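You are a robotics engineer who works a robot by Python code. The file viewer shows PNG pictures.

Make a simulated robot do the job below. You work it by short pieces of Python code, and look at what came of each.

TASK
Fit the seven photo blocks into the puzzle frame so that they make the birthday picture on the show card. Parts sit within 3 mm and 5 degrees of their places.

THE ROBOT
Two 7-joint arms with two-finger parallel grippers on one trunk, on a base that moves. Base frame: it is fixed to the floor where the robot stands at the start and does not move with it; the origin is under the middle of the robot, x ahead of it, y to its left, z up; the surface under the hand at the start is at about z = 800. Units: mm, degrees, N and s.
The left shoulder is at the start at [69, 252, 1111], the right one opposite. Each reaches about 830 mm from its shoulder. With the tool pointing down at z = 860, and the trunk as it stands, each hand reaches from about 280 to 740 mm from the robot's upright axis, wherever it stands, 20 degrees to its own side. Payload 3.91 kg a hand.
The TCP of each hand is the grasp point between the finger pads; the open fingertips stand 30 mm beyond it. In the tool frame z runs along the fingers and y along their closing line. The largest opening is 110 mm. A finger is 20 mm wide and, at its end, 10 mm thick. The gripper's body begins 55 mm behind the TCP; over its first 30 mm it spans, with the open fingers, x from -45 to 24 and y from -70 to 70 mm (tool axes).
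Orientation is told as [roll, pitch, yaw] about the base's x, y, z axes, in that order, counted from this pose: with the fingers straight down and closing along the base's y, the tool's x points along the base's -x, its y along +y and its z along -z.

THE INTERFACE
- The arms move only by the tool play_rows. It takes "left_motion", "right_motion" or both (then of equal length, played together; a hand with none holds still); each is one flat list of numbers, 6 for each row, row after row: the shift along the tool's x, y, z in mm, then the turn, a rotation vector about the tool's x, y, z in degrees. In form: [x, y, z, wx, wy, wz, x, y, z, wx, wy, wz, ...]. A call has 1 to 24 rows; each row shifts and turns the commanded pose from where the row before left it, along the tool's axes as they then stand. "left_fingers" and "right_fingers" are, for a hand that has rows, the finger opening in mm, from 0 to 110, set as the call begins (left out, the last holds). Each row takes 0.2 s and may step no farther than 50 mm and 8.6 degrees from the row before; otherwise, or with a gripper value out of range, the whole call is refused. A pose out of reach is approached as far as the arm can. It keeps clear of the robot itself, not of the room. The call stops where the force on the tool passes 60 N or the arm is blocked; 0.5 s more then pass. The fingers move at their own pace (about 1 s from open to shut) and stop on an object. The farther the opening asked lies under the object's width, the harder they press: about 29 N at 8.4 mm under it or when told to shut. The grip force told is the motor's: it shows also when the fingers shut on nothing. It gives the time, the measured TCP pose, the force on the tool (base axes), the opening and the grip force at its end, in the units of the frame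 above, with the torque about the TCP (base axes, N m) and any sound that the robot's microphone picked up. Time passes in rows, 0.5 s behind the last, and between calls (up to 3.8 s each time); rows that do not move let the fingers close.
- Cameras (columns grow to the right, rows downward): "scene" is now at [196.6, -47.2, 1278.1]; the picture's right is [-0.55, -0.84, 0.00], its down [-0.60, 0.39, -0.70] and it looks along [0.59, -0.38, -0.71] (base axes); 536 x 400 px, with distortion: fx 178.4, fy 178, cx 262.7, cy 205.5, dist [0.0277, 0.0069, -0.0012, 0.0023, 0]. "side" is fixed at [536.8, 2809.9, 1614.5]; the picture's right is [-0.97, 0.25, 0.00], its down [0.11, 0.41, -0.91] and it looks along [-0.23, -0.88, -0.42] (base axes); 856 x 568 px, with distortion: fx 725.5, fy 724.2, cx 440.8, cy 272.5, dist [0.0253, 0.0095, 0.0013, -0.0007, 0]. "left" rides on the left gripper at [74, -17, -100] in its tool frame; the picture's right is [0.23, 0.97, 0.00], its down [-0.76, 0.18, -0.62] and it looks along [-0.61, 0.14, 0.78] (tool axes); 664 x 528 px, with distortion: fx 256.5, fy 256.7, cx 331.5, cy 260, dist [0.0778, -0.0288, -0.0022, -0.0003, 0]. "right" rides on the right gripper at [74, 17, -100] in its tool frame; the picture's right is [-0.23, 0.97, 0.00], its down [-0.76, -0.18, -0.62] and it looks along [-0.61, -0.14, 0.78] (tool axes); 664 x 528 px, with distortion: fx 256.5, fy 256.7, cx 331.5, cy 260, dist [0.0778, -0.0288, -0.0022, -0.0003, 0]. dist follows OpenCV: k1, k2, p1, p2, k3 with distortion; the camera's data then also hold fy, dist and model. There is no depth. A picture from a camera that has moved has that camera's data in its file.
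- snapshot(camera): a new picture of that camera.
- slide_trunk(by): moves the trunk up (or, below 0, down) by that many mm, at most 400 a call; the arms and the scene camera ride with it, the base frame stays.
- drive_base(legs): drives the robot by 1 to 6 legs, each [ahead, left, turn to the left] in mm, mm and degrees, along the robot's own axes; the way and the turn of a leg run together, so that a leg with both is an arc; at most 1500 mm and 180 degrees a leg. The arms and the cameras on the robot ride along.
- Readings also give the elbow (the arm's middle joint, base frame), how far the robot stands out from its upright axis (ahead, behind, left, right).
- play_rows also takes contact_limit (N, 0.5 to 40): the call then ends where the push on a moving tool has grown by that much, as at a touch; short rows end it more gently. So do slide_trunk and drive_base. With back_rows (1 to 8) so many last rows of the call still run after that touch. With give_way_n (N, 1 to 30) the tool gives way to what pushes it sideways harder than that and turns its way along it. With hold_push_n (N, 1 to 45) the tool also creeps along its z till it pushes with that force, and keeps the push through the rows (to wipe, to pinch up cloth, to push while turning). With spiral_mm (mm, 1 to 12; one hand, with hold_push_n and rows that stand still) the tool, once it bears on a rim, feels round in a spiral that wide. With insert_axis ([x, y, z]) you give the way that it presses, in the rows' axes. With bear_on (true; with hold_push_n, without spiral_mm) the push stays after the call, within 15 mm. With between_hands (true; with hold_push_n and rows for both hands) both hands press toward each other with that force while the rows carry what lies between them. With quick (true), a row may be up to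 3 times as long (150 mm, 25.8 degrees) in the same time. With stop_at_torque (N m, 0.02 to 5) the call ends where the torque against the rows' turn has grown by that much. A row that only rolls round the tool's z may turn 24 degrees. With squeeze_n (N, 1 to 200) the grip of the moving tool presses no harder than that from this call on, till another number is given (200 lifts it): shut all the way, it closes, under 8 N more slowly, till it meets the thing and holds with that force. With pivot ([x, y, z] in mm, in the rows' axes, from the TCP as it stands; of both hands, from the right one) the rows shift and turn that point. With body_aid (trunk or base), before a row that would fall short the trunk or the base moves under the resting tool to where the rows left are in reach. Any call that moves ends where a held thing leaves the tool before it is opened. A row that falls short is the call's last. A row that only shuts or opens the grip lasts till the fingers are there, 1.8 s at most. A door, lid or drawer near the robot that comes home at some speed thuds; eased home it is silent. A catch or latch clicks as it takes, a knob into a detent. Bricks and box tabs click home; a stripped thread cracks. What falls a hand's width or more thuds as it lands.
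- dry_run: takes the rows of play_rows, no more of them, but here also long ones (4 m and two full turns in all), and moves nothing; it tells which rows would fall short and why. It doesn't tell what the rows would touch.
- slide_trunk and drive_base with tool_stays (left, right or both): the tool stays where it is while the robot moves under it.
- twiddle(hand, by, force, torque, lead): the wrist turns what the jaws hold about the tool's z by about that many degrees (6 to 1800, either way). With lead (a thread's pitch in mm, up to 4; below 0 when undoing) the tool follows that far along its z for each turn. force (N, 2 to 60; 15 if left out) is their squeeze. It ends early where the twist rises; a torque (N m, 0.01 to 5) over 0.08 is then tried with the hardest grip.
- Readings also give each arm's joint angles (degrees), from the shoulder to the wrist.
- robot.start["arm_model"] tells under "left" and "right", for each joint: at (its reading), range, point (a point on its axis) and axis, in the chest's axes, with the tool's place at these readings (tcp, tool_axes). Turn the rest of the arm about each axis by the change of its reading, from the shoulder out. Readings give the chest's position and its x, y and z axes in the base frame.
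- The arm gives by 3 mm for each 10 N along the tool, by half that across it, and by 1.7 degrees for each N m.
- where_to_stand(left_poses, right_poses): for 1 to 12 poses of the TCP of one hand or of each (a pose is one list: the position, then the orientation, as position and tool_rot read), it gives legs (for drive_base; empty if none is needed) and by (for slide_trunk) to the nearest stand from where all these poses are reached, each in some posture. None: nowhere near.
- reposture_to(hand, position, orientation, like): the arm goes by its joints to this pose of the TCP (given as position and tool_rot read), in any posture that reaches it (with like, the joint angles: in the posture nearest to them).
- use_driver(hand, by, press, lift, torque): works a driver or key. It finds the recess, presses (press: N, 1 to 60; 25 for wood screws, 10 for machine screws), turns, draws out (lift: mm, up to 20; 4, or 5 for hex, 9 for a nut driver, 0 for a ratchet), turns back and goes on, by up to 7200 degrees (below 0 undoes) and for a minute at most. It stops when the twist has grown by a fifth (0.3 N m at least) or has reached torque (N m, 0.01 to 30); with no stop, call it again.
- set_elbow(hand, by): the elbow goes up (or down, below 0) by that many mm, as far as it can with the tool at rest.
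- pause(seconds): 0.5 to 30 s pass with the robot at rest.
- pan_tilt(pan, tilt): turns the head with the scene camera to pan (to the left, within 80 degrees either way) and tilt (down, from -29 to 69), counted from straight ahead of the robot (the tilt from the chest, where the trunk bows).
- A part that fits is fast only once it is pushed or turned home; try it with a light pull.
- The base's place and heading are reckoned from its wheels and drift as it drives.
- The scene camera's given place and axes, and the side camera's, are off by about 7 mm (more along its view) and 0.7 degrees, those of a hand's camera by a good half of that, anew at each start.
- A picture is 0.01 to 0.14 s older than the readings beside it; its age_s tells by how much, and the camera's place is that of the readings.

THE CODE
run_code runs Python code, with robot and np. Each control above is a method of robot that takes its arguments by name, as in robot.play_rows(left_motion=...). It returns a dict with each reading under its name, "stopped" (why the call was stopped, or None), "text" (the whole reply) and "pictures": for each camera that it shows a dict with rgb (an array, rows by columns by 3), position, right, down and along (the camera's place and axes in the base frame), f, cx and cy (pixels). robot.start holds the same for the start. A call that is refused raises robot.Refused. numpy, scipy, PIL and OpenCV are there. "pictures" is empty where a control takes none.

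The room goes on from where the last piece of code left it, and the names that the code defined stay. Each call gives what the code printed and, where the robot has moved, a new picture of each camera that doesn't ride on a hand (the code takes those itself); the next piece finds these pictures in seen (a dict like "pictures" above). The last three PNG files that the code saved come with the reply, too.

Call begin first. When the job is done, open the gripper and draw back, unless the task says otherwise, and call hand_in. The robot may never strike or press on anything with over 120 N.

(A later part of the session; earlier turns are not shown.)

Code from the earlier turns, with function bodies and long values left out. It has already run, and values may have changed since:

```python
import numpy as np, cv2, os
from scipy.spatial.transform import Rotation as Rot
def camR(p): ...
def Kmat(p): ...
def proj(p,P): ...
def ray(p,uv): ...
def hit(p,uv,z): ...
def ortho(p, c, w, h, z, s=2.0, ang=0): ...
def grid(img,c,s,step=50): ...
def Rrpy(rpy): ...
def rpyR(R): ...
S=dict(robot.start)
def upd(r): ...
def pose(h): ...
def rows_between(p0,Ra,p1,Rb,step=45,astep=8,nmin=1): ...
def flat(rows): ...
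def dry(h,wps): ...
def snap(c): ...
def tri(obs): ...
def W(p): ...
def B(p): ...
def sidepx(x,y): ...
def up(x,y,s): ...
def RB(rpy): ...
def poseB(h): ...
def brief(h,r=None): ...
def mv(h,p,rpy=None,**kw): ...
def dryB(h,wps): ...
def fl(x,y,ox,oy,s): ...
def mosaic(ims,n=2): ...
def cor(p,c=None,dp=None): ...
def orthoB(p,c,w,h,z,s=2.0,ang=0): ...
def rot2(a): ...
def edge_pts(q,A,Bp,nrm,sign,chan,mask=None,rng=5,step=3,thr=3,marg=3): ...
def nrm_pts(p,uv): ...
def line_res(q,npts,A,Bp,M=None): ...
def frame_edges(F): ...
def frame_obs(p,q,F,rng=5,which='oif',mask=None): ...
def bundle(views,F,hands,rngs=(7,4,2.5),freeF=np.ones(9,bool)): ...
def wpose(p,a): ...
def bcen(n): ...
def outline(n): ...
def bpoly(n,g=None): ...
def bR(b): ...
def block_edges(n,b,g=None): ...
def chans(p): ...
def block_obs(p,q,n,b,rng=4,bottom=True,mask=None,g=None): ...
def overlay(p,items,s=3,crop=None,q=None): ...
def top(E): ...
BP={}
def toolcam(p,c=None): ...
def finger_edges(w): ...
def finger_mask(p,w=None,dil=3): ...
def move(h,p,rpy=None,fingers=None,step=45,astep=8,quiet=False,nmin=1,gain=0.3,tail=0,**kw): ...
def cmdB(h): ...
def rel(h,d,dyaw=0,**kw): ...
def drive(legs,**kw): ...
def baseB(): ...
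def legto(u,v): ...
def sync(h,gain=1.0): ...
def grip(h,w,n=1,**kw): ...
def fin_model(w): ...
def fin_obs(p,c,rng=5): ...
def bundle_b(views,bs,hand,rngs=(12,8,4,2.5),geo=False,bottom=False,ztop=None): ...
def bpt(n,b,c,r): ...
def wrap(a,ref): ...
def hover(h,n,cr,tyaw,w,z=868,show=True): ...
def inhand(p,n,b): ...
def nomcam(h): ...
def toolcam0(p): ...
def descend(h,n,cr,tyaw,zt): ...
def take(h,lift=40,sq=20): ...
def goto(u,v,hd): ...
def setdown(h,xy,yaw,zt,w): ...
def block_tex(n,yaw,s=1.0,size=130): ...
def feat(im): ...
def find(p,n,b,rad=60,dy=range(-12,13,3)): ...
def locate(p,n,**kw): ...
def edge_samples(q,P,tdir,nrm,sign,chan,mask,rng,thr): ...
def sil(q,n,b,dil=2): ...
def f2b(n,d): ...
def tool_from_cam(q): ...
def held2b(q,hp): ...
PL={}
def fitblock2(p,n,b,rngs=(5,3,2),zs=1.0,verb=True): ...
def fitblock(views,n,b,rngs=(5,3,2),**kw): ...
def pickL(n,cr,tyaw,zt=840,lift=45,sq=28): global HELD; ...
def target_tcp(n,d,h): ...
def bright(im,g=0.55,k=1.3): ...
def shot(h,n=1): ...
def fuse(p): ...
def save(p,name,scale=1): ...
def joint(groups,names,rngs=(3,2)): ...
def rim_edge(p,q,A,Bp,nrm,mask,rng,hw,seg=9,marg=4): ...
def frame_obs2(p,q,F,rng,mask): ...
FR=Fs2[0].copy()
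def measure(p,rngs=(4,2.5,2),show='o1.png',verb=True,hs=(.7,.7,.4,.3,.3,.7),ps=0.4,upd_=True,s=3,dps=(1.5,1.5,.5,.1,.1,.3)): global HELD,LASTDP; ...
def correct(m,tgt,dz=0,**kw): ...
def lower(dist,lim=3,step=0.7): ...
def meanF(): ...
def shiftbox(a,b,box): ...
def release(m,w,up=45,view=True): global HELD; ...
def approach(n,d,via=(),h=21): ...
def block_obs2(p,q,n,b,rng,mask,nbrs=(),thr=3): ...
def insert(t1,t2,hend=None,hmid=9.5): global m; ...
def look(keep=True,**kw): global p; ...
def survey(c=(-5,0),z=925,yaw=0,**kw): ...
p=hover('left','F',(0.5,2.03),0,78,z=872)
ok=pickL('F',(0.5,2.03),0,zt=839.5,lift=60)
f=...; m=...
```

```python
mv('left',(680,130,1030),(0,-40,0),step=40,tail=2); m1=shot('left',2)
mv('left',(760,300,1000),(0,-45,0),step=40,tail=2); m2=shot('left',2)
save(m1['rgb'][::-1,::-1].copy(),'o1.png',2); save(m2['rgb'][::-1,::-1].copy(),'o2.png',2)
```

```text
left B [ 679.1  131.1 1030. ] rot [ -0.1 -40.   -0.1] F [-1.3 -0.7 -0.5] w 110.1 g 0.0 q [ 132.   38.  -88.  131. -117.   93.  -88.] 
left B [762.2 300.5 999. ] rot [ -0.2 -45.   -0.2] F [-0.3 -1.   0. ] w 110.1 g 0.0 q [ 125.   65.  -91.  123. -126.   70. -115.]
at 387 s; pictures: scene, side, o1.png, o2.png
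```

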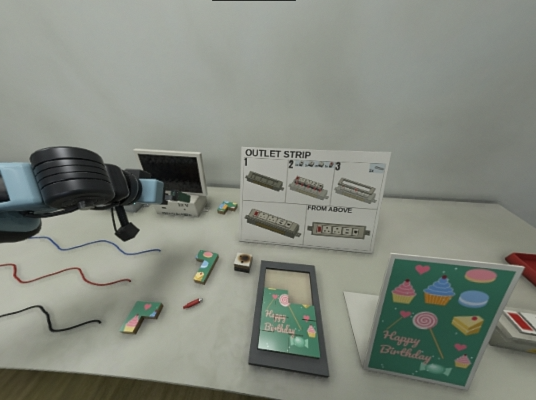

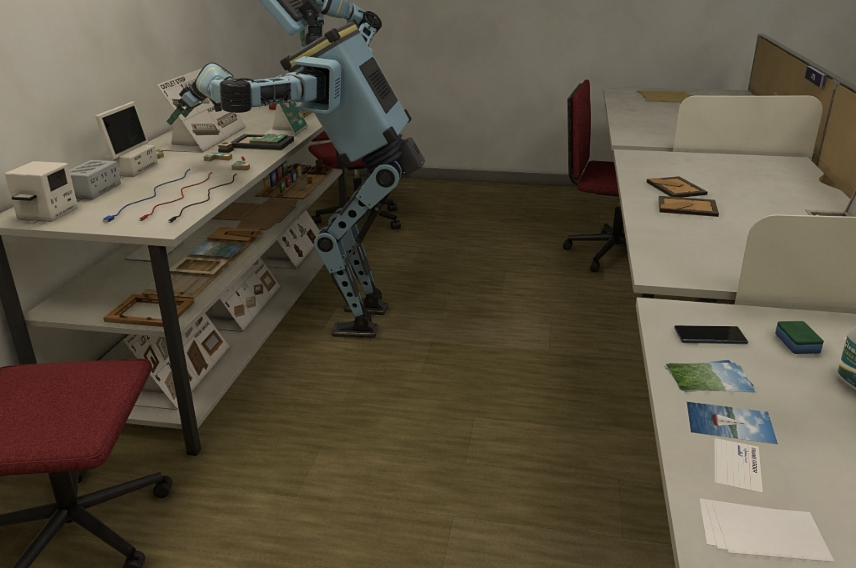

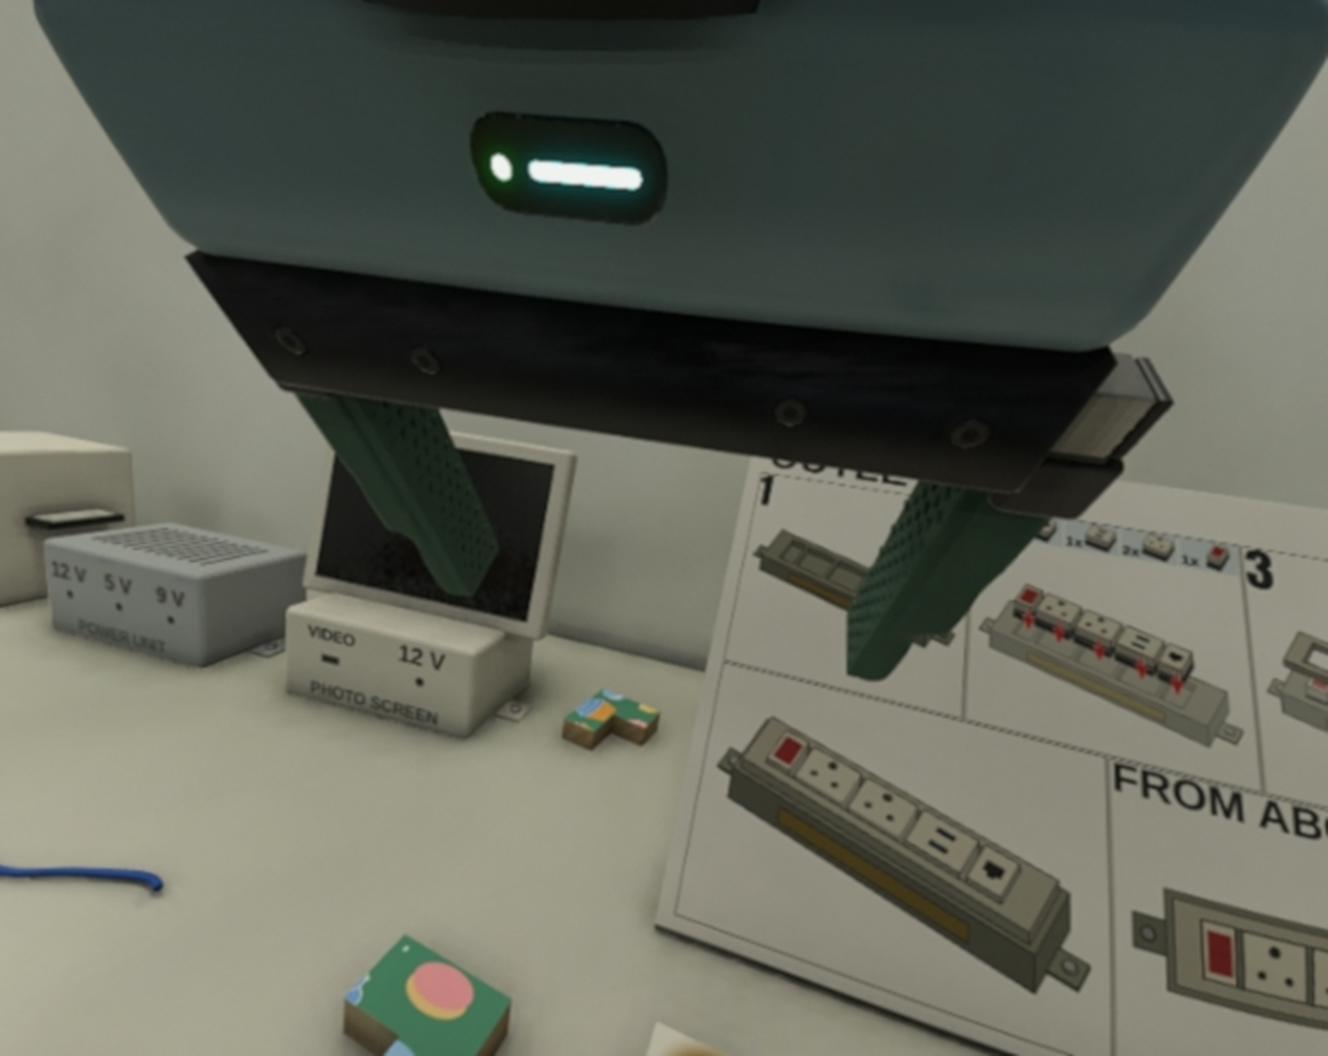

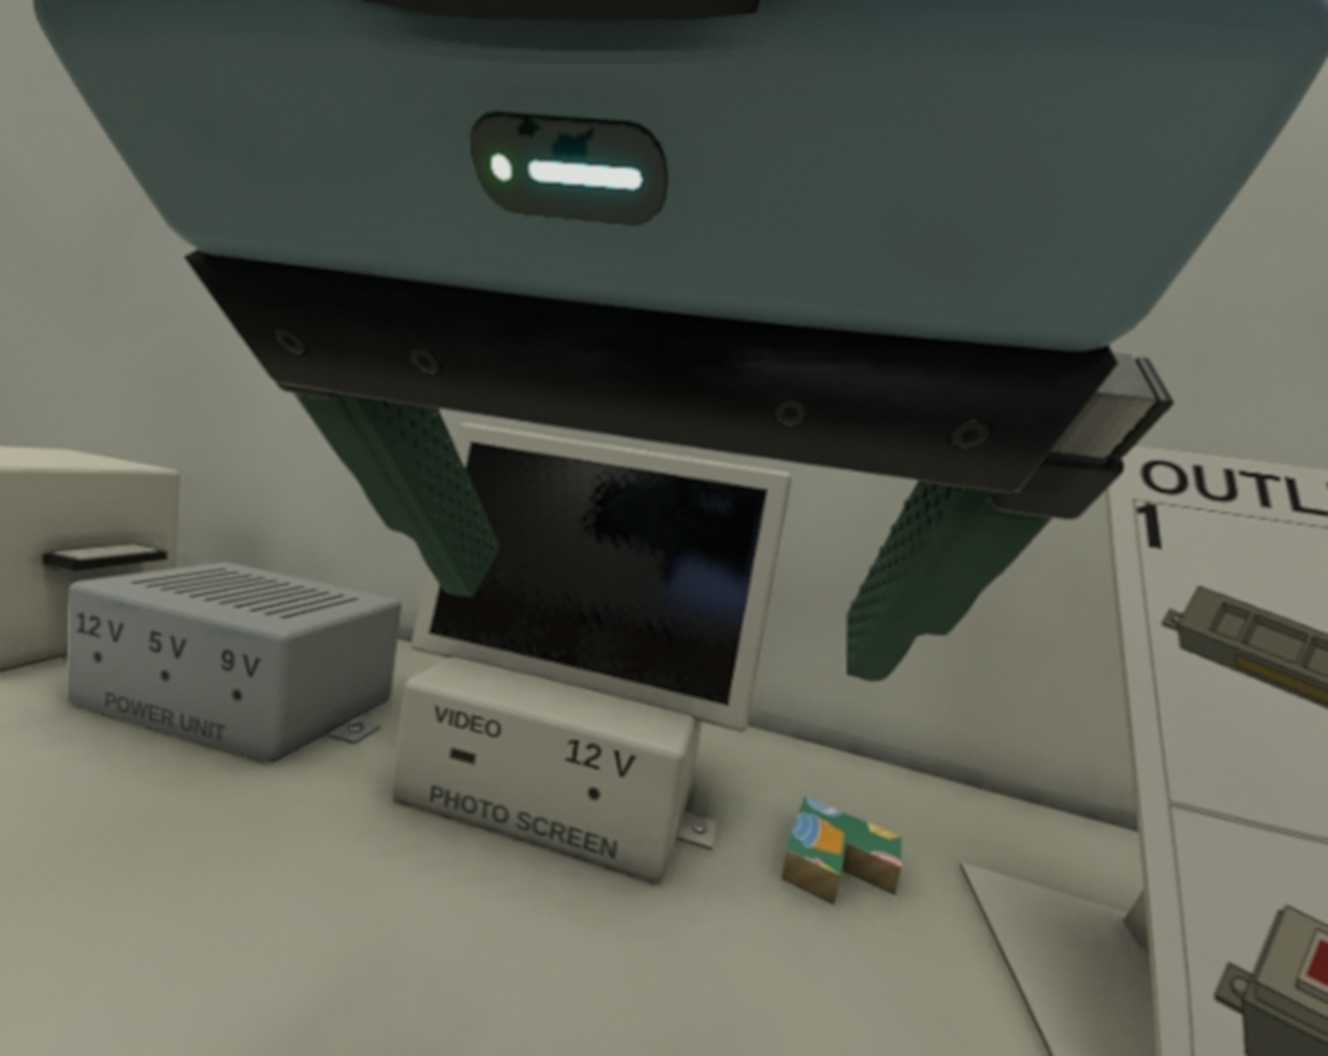

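```python
def f2(x,y): return fl(x,y,0,0,2)
for n_,(a,b) in {'screenTR':((576,452),(791,476)),'screenBR':((544,637),(746,728)),'baseFR_top':((476,652),(681,757)),'baseFR_bot':((467,738),(659,882)),'card mid':((724,661),(1170,802)),'card 1':((761,473),(1134,501)),'D corner':((604,690),(806,797))}.items():
    X,e=tri([(cor(m1),f2(*a)),(cor(m2),f2(*b))]); print(n_,X.round(),e)
print('card edge',hit(cor(m1),[f2(656,925)],803).round(),hit(cor(m2),[f2(962,865)],803).round())
locate(m2,'D',rad=25,dy=range(-4,5,2))
g=bpt('D',BP['D'],0.95,1); print(g)
def tilt(yaw,pitch,roll=0): return rpyR(Rot.from_euler('z',yaw,degrees=True).as_matrix()@Rrpy((roll,pitch,0)))
for pt in(0,-15,-25,-35):
    print(pt,end=' '); dryB('left',[((830,230,900),tilt(-16,pt)),((*g,870),tilt(-16,pt)),((*g,836),tilt(-16,pt))])
```

```text
screenTR [ 964.  255. 1028.] [array([-0. , -0.2]), array([0. , 0.3])]
screenBR [937. 256. 873.] [array([ 0. , -0.2]), array([-0. ,  0.3])]
baseFR_top [890. 290. 873.] [array([ 0.2, -0.5]), array([-0.2,  0.8])]
baseFR_bot [889. 291. 802.] [array([-0.1,  0.1]), array([ 0. , -0.2])]
card mid [851. 106. 925.] [array([-0. ,  0.4]), array([-0.1, -0.6])]
card 1 [ 915.  103. 1038.] [array([0. , 0.2]), array([-0. , -0.3])]
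D corner [974. 207. 818.] [array([-0.1,  0.4]), array([ 0.1, -0.6])]
card edge [[784. 119. 803.]] [[973. 109. 803.]]
find D [  0.76 940.   187.    74.  ]
D [941.07 187.32 817.19  74.76] {'t0': (-0.19, 17), 't1': (0.23, 9), 't2': (0.09, 13), 't3': (0.07, 8), 't4': (-0.12, 10), 't5': (0.07, 5)}
[929.09769955 206.13182579]
0 left hand would fall short: row 2, 3 (row 2: joint 7 at its end (1 is at the shoulder); short by 33.0 mm and 0.0 degrees; the last pose is in reach with the trunk moved by -100.0 mm; with body_aid the robot looks for a place from which the rows are in reach)
-15 every row is in reach
-25 every row is in reach
-35 every row is in reach
at 387 s; pictures: scene, side
```

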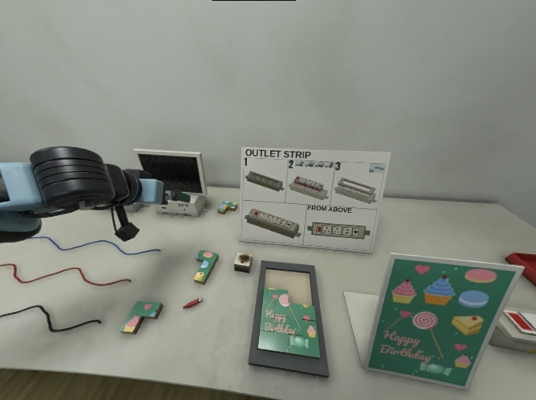

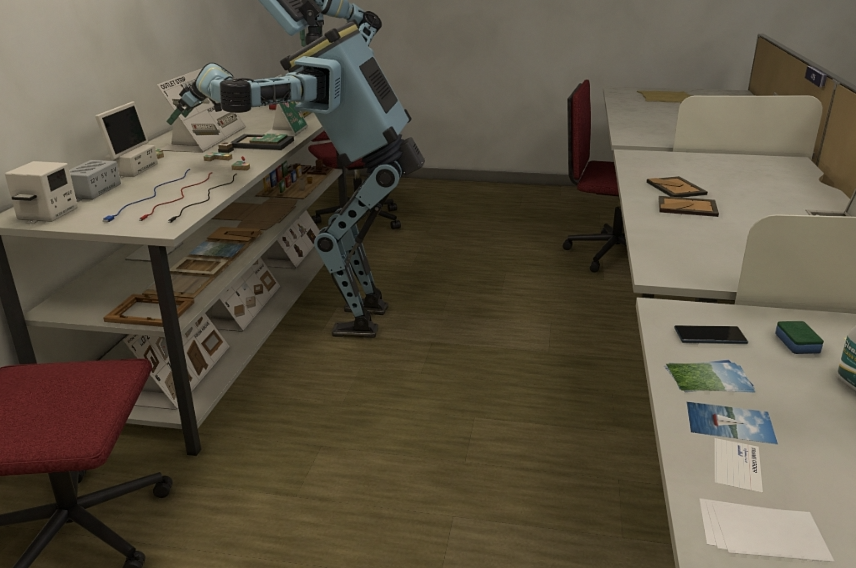

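```python
yawD=BP['D'][3]-90; rD=tilt(yawD,-40); zD=Rrpy(rD)[:,2]
def tcpD(): 
    t=np.r_[bpt('D',BP['D'],1.0,1),0]-30*zD; t[2]=833.5; return t
tD=tcpD(); print(tD,zD)
dryB('left',[(tD-100*zD+[-20,10,0],rD),(tD-45*zD,rD),(tD,rD),(tD+[-130,60,8],rD)])
mv('left',tD-100*zD+[-20,10,0],rD,fingers=46,step=30,astep=6)
r=mv('left',tD-45*zD,rD,step=5,contact_limit=5,tail=2)
p=shot('left',2); BP['D']=fitblock2(p,'D',BP['D'])
save(p['rgb'][::-1,::-1].copy(),'o1.png',2); print(B(S['left_elbow']))
r=upd(robot.pan_tilt(pan=12,tilt=30)); save(snap('scene')['rgb'][140:340,140:400],'o2.png',5)
```

```text
[911.93967973 210.80727134 833.5       ] [ 0.62017505 -0.16899355 -0.76604444]
every row is in reach
left B [830.6 235.6 907.4] rot [ -0.  -40.  -15.1] F [ 0.1 -0.4  0. ] w 45.5 g 0.0 q [ 117.   51.  -96.  104. -123.   54. -129.] 
left B [882.6 218.  868.1] rot [ -0.  -40.  -15.1] F [-0.   0.1 -0.4] w 45.5 g 0.0 q [ 113.   42.  -96.   88. -123.   48. -133.] 
D [940.72 187.77 817.88  74.57] {'t0': (-0.11, 17), 't1': (0.14, 8), 't2': (0.03, 13), 't3': (-0.0, 5), 't4': (-0.05, 10), 't5': (0.06, 5)}
[ 541.75458557  455.53446523 1073.        ]
at 393 s; pictures: scene, side, o1.png, o2.png
```

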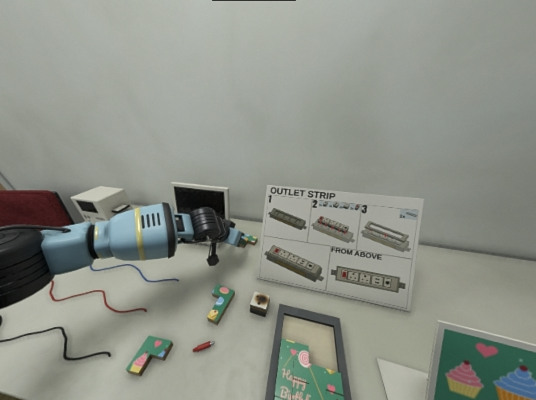

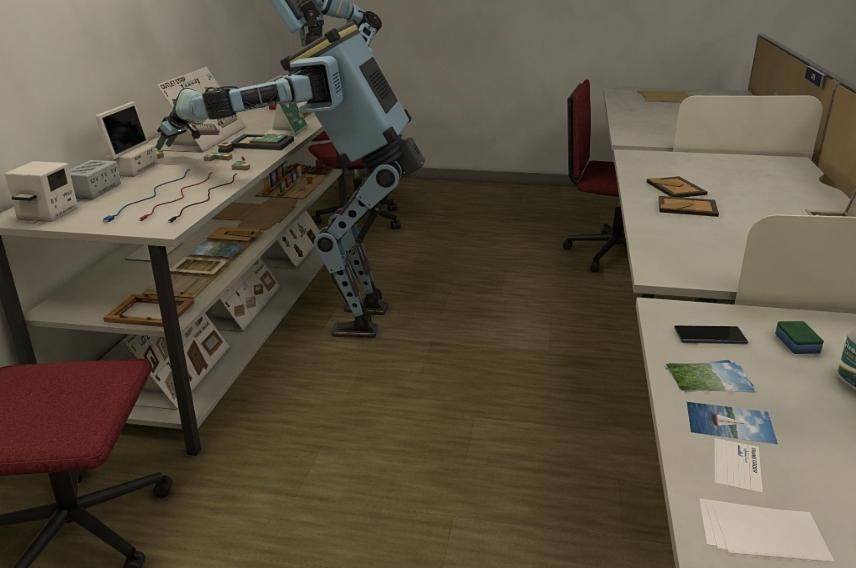

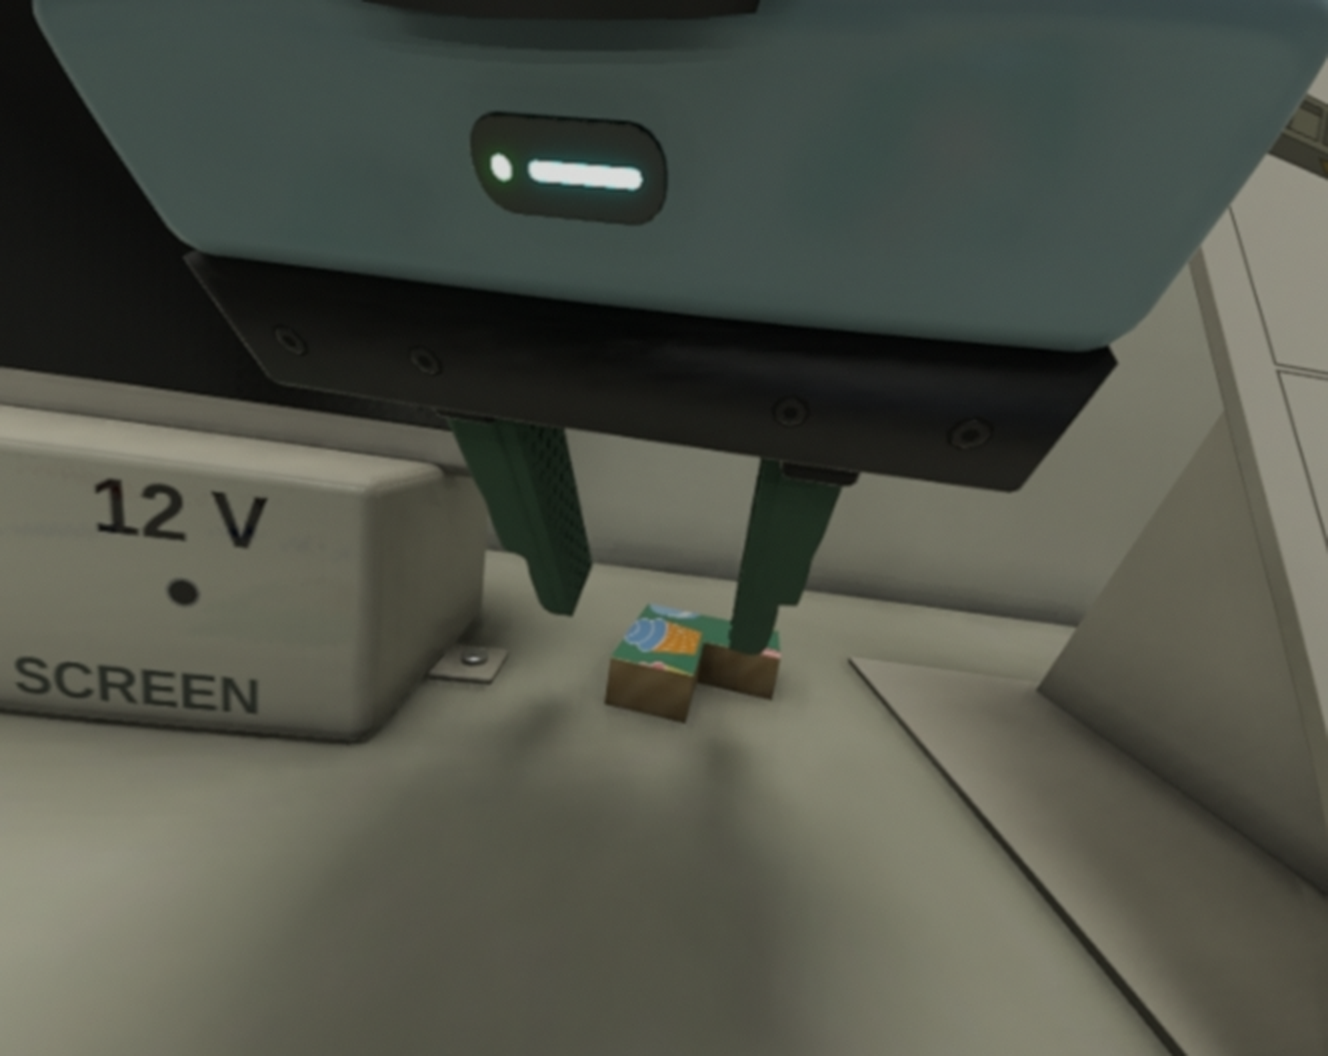

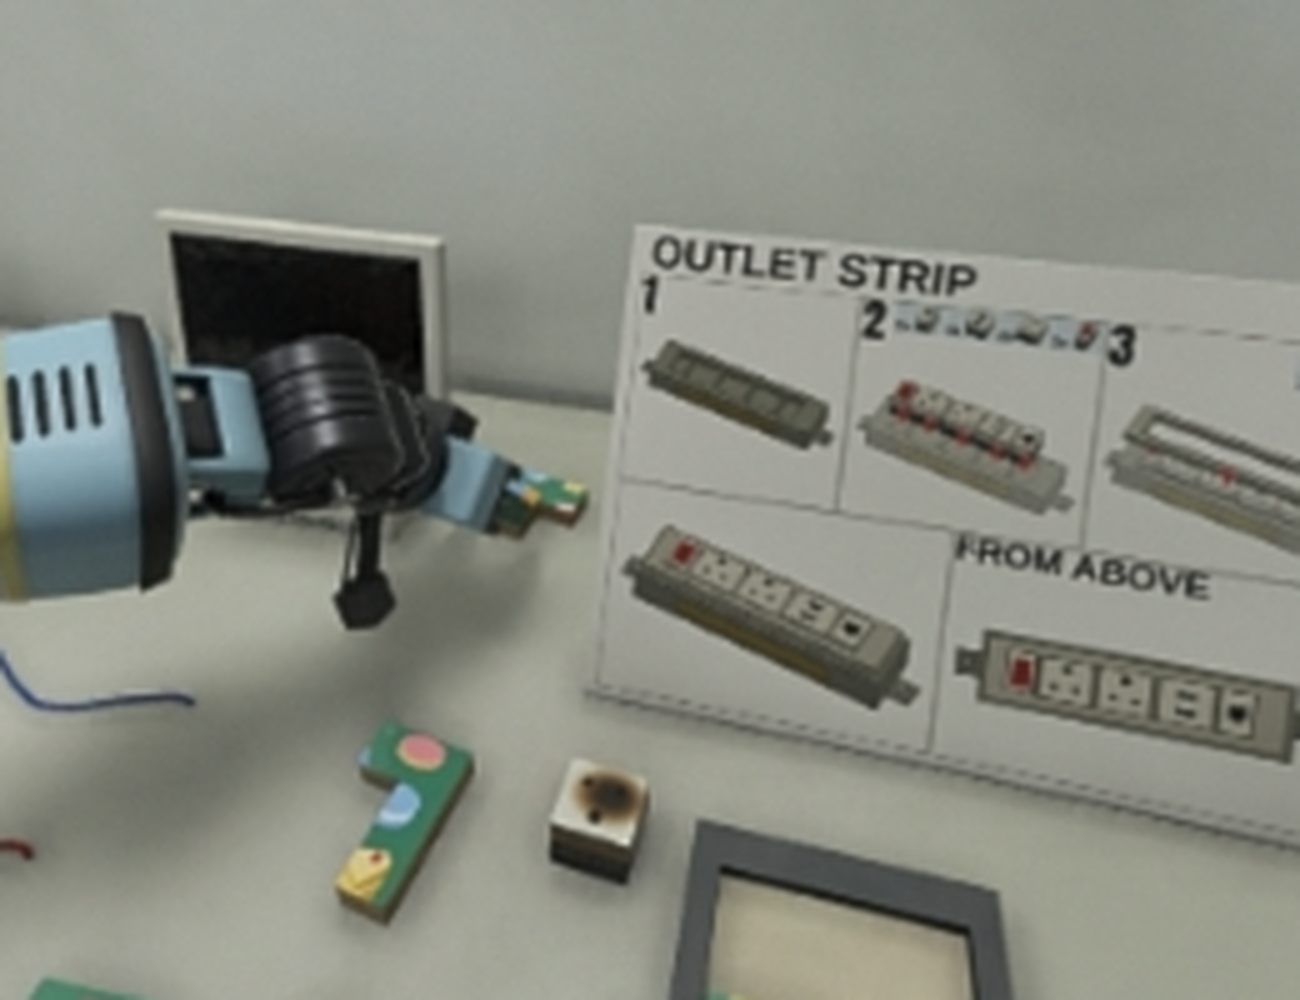

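```python
tD=tcpD()
r=mv('left',tD,rD,step=2,contact_limit=3)
p=shot('left',2); save(p['rgb'][::-1,::-1][180:400,200:460].copy(),'o1.png',4); b=fitblock2(p,'D',BP['D'])
if not r['stopped'] and np.linalg.norm(b[:2]-BP['D'][:2])<3:
    r=grip('left',0,1,squeeze_n=25); brief('left',r)
    if 26<S['left_width']<31:
        rel('left',(-3,0,6),step=1.5,quiet=True)
        rel('left',(-70,12,8),step=10,quiet=True)
        rel('left',(-55,45,0),step=12,tail=1)
        p=shot('left',2); save(p['rgb'][::-1,::-1].copy(),'o2.png',1.5)
```

```text
left B [910.7 210.1 832.2] rot [ -0.1 -40.  -15.1] F [-0.3 -1.1 -0.4] w 45.5 g 0.1 q [ 109.   36.  -97.   78. -122.   43. -137.] 
D [940.24 189.49 818.19  74.6 ] {'t0': (-0.06, 11), 't1': (0.11, 9), 't3': (0.03, 7), 't4': (0.0, 10), 't5': (0.05, 5)}
left B [910.7 210.1 832.1] rot [  0.  -40.2 -15.1] F [ 0.8 -0.2 -0.5] w 28.5 g 22.0 q [ 109.   36.  -97.   78. -122.   43. -137.] 
left B [781.1 265.  847.6] rot [  0.  -40.1 -15.2] F [-0.4  0.5  0.3] w 28.5 g 22.2 q [ 109.   59.  -98.  112. -135.   49. -124.]
at 404 s; pictures: scene, side, o1.png, o2.png
```

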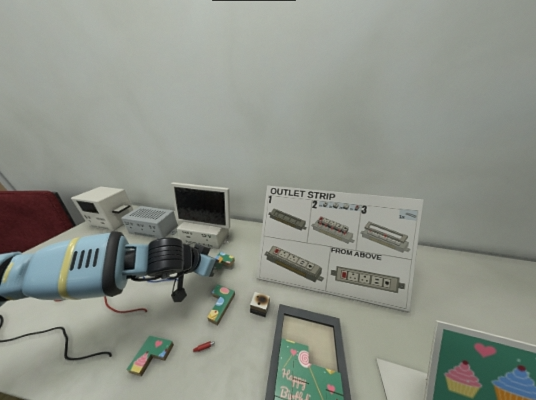

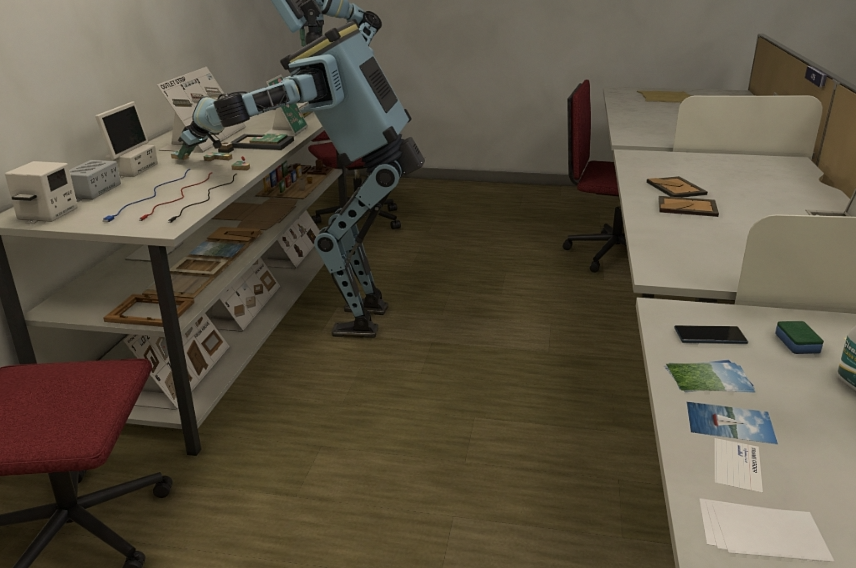

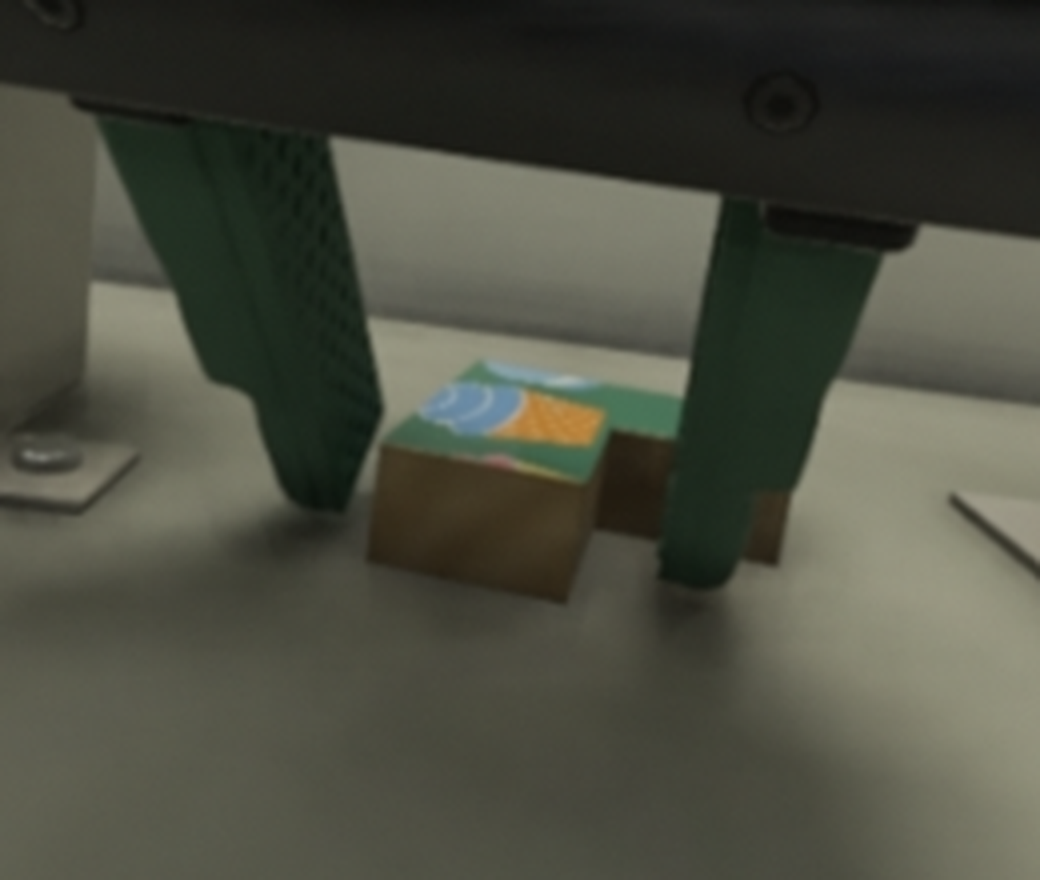

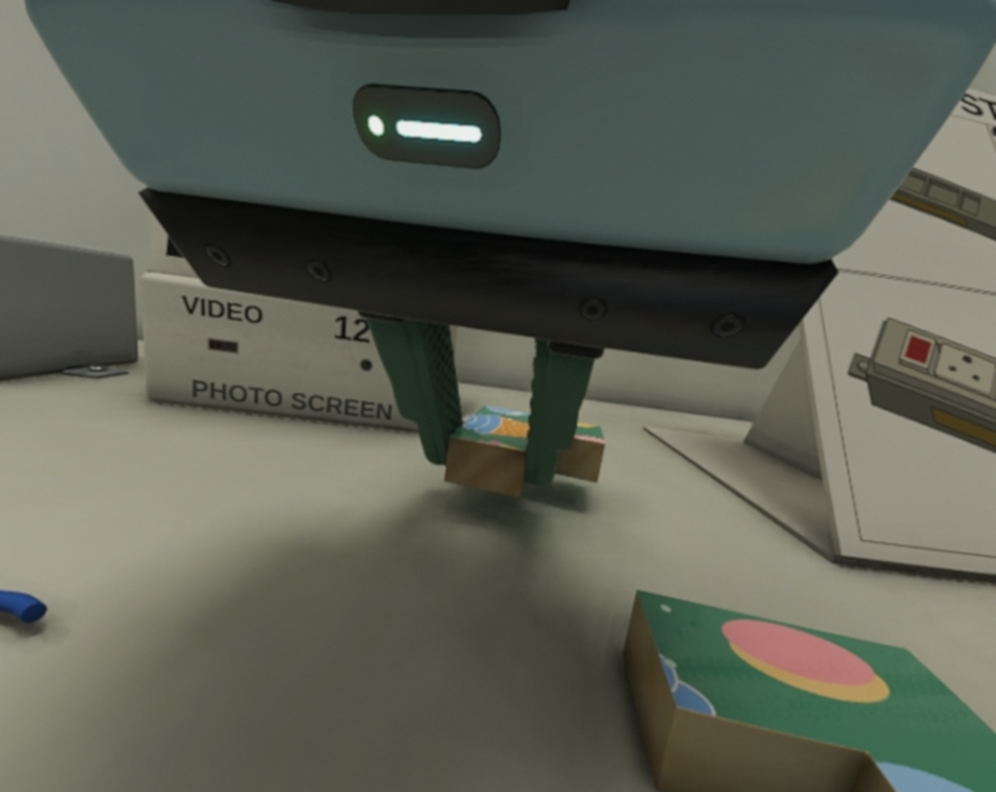

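```python
rel('left',(-10,20,-6),step=5,tail=1,quiet=True)
r=lower(11,step=0.6)
if r['stopped']:
    tnow=cmdB('left')[0]; BP['D'][:2]+=tnow[:2]-tD[:2]
    grip('left',46,3,squeeze_n=200)
    rel('left',-40*zD,step=6,quiet=True)
    mv('left',(770,290,930),(0,0,0),step=25,astep=6,fingers=80,quiet=True)
    mv('left',(790,290,915),(0,0,75),step=25,astep=7,tail=2)
    p=shot('left',2); locate(p,'D',rad=25,dy=range(-6,7,2))
    p=hover('left','D',(1.5,1.03),0,78,z=872)
```

```text
left B [771.7 286.4 832.2] rot [  0.  -40.2 -15.1] F [-0.2 -0.4 -0.2] w 28.5 g 22.1 q [ 106.   62.  -98.  112. -136.   46. -124.] 
  went 8.6 of 11 stopped in row 19 (left hand): the force on the tool changed
left B [788.5 289.5 913.9] rot [ 0.2  0.2 75. ] F [ 0.2 -0.2  0.6] w 80.5 g 0.1 q [123.  44. -96.  83. -87.  87. -65.] 
find D [  0.9  799.64 262.4   74.57]
D [799.65 263.07 817.13  74.64] {'t0': (-0.01, 17), 't1': (-0.01, 9), 't2': (-0.01, 14), 't3': (-0.07, 8), 't4': (-0.0, 10), 't5': (0.04, 5)}
left B [802.6 275.7 872. ] rot [ 0.  -0.1 74.5] F [ 0.2  0.4 -0.5] w 78.3 g 0.0 q [118.  40. -96.  79. -89.  83. -66.] 
D [799.05 262.82 818.92  74.91] {'t0': (0.02, 17), 't1': (-0.04, 9), 't2': (0.01, 14), 't3': (0.01, 8), 't4': (0.07, 10), 't5': (-0.08, 5)}
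at 418 s; pictures: scene, side, o1.png
```

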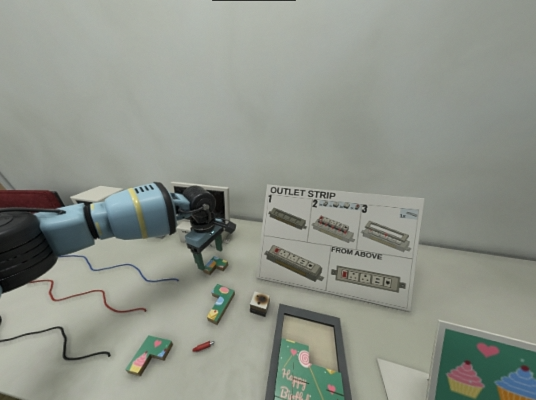

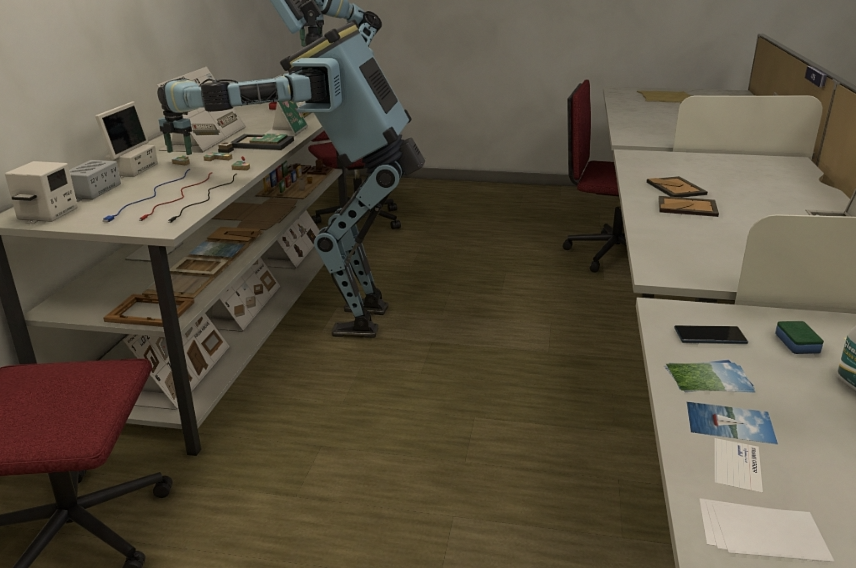

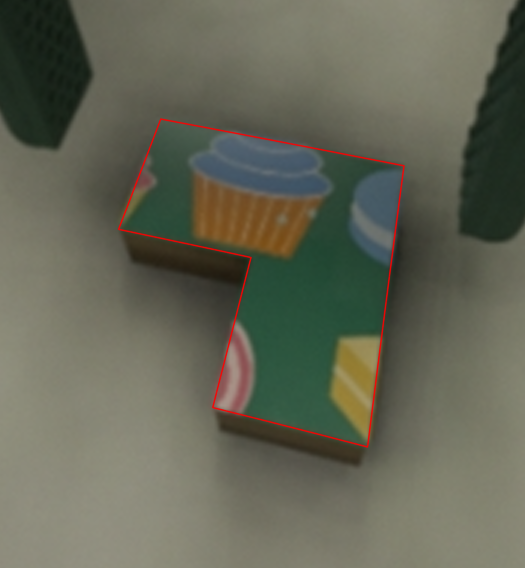

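```python
r=upd(robot.pan_tilt(pan=5,tilt=42))
ok=pickL('D',(1.5,1.03),0,zt=839,lift=65)
if ok: m=approach('D',(2.5,-2.2,0),via=[((690,230,910),(0,0,40)),((640,60,905),(0,0,-3))],h=23)
```

```text
every row is in reach
left B [803.4 275.8 838.1] rot [-0.1  0.  74.9] F [-0.1  0.6  0.3] w 78.3 g 0.1 q [114.  39. -98.  77. -91.  79. -66.] 
D [798.83 262.44 818.31  74.76] {'t0': (-0.07, 11), 't1': (-0.11, 9), 't2': (0.03, 14), 't3': (-0.1, 8), 't4': (-0.13, 10), 't5': (0.2, 4)}
grip point in tool [ 0.4  0.5 20.7]
left B [803.2 275.9 838.1] rot [-0.2  0.  74.9] F [ 0.5  0.4 -0.7] w 58.4 g 28.4 q [114.  39. -98.  77. -91.  79. -66.] 
D [799.01 262.37 818.3   74.77] {'t0': (0.04, 9), 't1': (-0.1, 4), 't2': (0.01, 14), 't3': (-0.12, 8), 't4': (-0.01, 7)}
in hand [14.54  0.33 20.68]
left B [803.3 276.9 903.8] rot [-0.1  0.  74.9] F [ 0.1 -0.3 -0.3] w 58.4 g 28.6 q [120.  40. -95.  79. -88.  86. -66.] 
left B [637.4 -35.9 874.6] rot [-0.2  0.  -3.1] F [0.5 0.2 0.1] w 58.4 g 28.6 q [119.   8. -96.  96. -91.  84. -93.] 
 res Fo0:-0.01(8) Fo1:0.01(13) Fi1:0.06(6) Fo3:0.03(14) Fi3:-0.32(2) T.t0:0.02(22) F.t0:0.04(26) F.t5:0.03(71) Ht0:0.02(17) Ht1:0.02(4) Ht2:0.01(14) Ht4:0.00(7)
 dp [ 0.13 -0.64 -0.46 -0.06  0.07 -0.07] dh [ 0.04  0.15 -0.23 -0.04 -0.05 -0.04]
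 placed G [-0.7  -0.65  0.29]±0.15 | T [ 0.1  -0.63  0.71]±0.15 | C [-0.82 -0.85  0.09]±0.15 | F [-0.69 -0.56 -0.29]±0.13
 HELD D dx,dy,h,yaw,roll,pitch [ 2.88 -2.94 22.96 -0.2  -0.05  0.05] sd [0.28 0.16 0.39 0.21 0.31 0.28]
at 432 s; pictures: scene, side, o1.png
```

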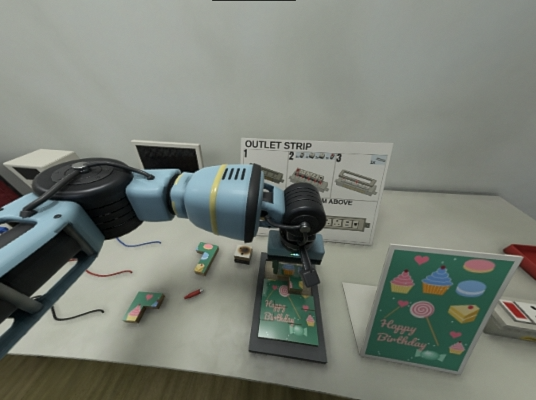

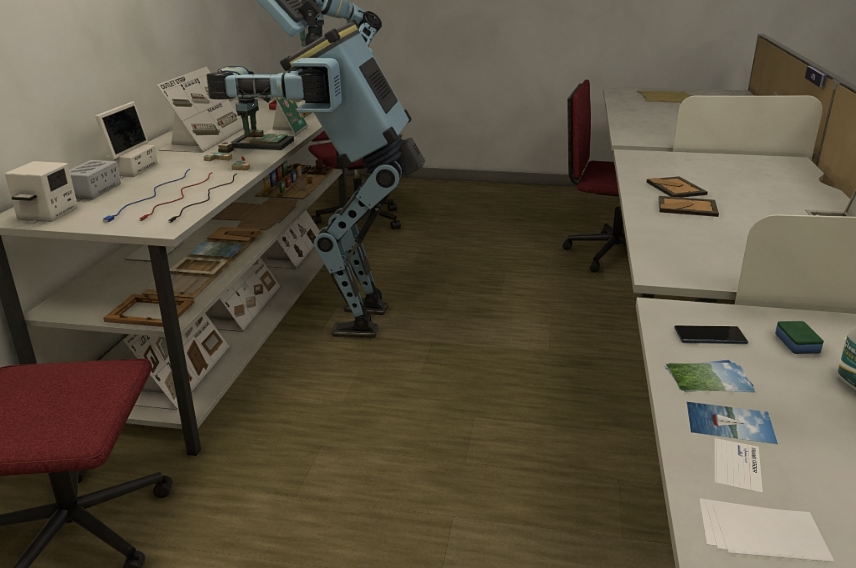

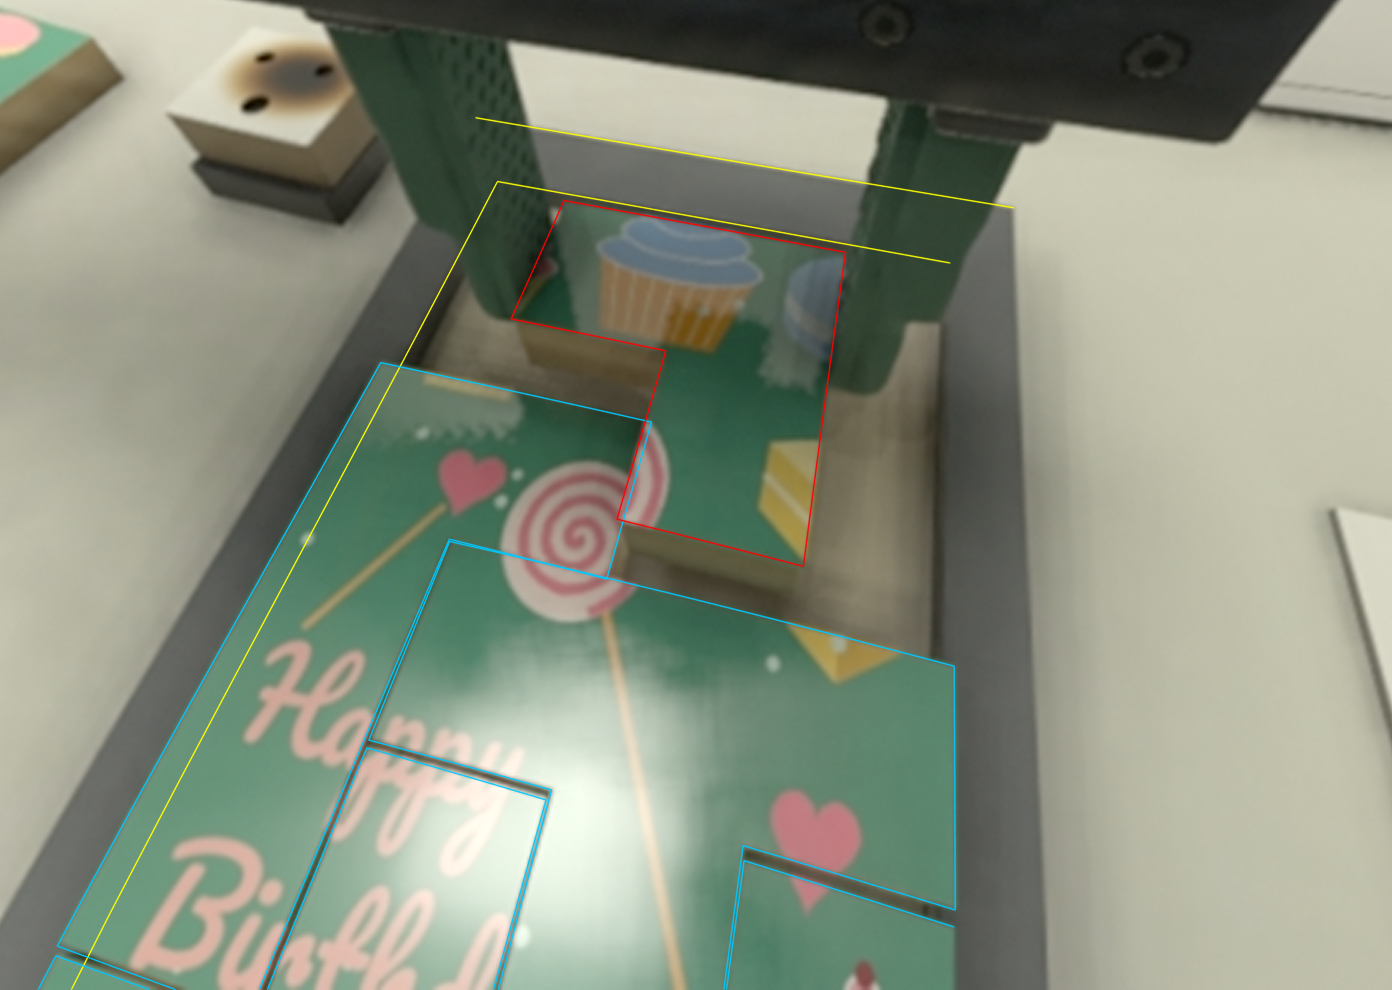

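```python
r=lower(11,step=1)
if not r['stopped']:
    m=look(show=None,verb=False); r=lower(m[2]+2.8,step=0.7); m=look(show=None,verb=False)
    if m[2]<1:
        correct(m,(0.3,-1.0,0),dz=0.9,step=0.4,tail=2); f=meanF(); m=look(show=None,verb=False,ps=0.5)
        for i in range(5):
            if f[0]>1.8 or m[0]<-1.9: break
            correct(m,(m[0]-0.6,m[1],0),step=0.3,tail=2); f=meanF(); m=look(show=None,verb=False,ps=0.5,keep=False)
        m=look()
```

```text
left B [635.4 -36.  863.3] rot [-0.3  0.  -3.1] F [ 0.2 -0.1  0.3] w 58.4 g 29.0 q [118.   8. -97.  96. -92.  83. -93.] 
  went 11.0 of 11 
 placed G [-0.7  -0.65  0.29]±0.15 | T [ 0.17 -0.63  0.62]±0.15 | C [-0.82 -0.85  0.09]±0.15 | F [-0.55 -0.55 -0.2 ]±0.16
 HELD D dx,dy,h,yaw,roll,pitch [ 1.54 -2.25 11.6  -0.23 -0.2   0.53] sd [0.33 0.16 0.44 0.22 0.33 0.39]
left B [637.8 -36.9 851.2] rot [-0.2  0.  -3.1] F [-0.2 -0.4  0.3] w 58.4 g 28.8 q [116.   7. -98.  96. -94.  82. -93.] 
  went 12.0 of 14.4 stopped in row 20 (left hand): the force on the tool changed
 placed G [-0.7  -0.65  0.29]±0.15 | T [ 0.1  -0.63  0.58]±0.15 | C [-0.82 -0.85  0.09]±0.15 | F [-0.71 -0.59 -0.19]±0.13
 HELD D dx,dy,h,yaw,roll,pitch [ 2.11 -2.78 -0.29  0.03 -0.24  0.55] sd [0.31 0.15 0.39 0.31 0.34 0.31]
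 meanF [ 0.04 -0.02 -0.1 ] M [0.02 0.04 0.04]
 placed G [-0.7  -0.65  0.29]±0.5 | T [-0.09 -0.63  0.5 ]±0.5 | C [-0.82 -0.85  0.09]±0.5 | F [-0.7  -0.6  -0.09]±0.18
 HELD D dx,dy,h,yaw,roll,pitch [-0.62 -0.07 -0.32  0.   -0.18  0.5 ] sd [0.33 0.15 0.39 0.3  0.33 0.31]
 meanF [ 0.03 -0.19 -0.28] M [-0.02  0.   -0.01]
 placed G [-0.7  -0.65  0.29]±0.5 | T [-0.99 -0.63  0.31]±0.51 | C [-0.82 -0.85  0.09]±0.5 | F [-0.76 -0.63 -0.11]±0.17
 HELD D dx,dy,h,yaw,roll,pitch [-1.03 -0.16  0.04  0.   -0.13  0.51] sd [0.33 0.14 0.38 0.3  0.31 0.31]
 meanF [ 0.63 -0.17  0.06] M [ 0.02 -0.01  0.  ]
 placed G [-0.7  -0.65  0.29]±0.5 | T [-1.31 -0.64  0.16]±0.5 | C [-0.82 -0.85  0.09]±0.5 | F [-1.02 -0.58 -0.21]±0.18
 HELD D dx,dy,h,yaw,roll,pitch [-1.81 -0.27 -0.06  0.04 -0.16  0.52] sd [0.33 0.14 0.39 0.3  0.32 0.31]
 meanF [2.15 0.06 0.14] M [ 0.03 -0.04  0.06]
 placed G [-0.7  -0.65  0.29]±0.5 | T [-1.58 -0.64  0.06]±0.5 | C [-0.82 -1.13  0.1 ]±0.5 | F [-1.54 -0.51 -0.36]±0.19
 HELD D dx,dy,h,yaw,roll,pitch [-2.26 -0.32 -0.1   0.14 -0.15  0.46] sd [0.33 0.15 0.39 0.3  0.32 0.31]
 res Fi0:0.00(7) Fo1:0.10(14) Fi1:-0.47(5) Fo3:0.00(13) T.t0:-0.01(4) F.t0:-0.00(6) F.t5:0.01(71) Ht0:0.00(17) Ht1:-0.01(4)
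 dp [-0.41  0.53 -0.99 -0.08  0.01 -0.02] dh [ 0.05 -0.    0.01 -0.01  0.    0.1 ]
 placed G [-0.7  -0.65  0.29]±0.15 | T [-1.6  -0.64  0.05]±0.15 | C [-0.82 -1.13  0.1 ]±0.15 | F [-1.55 -0.53 -0.37]±0.11
 HELD D dx,dy,h,yaw,roll,pitch [-2.33 -0.31 -0.11  0.04 -0.14  0.46] sd [0.3  0.14 0.38 0.3  0.31 0.3 ]
at 448 s; pictures: scene, side, o1.png
```

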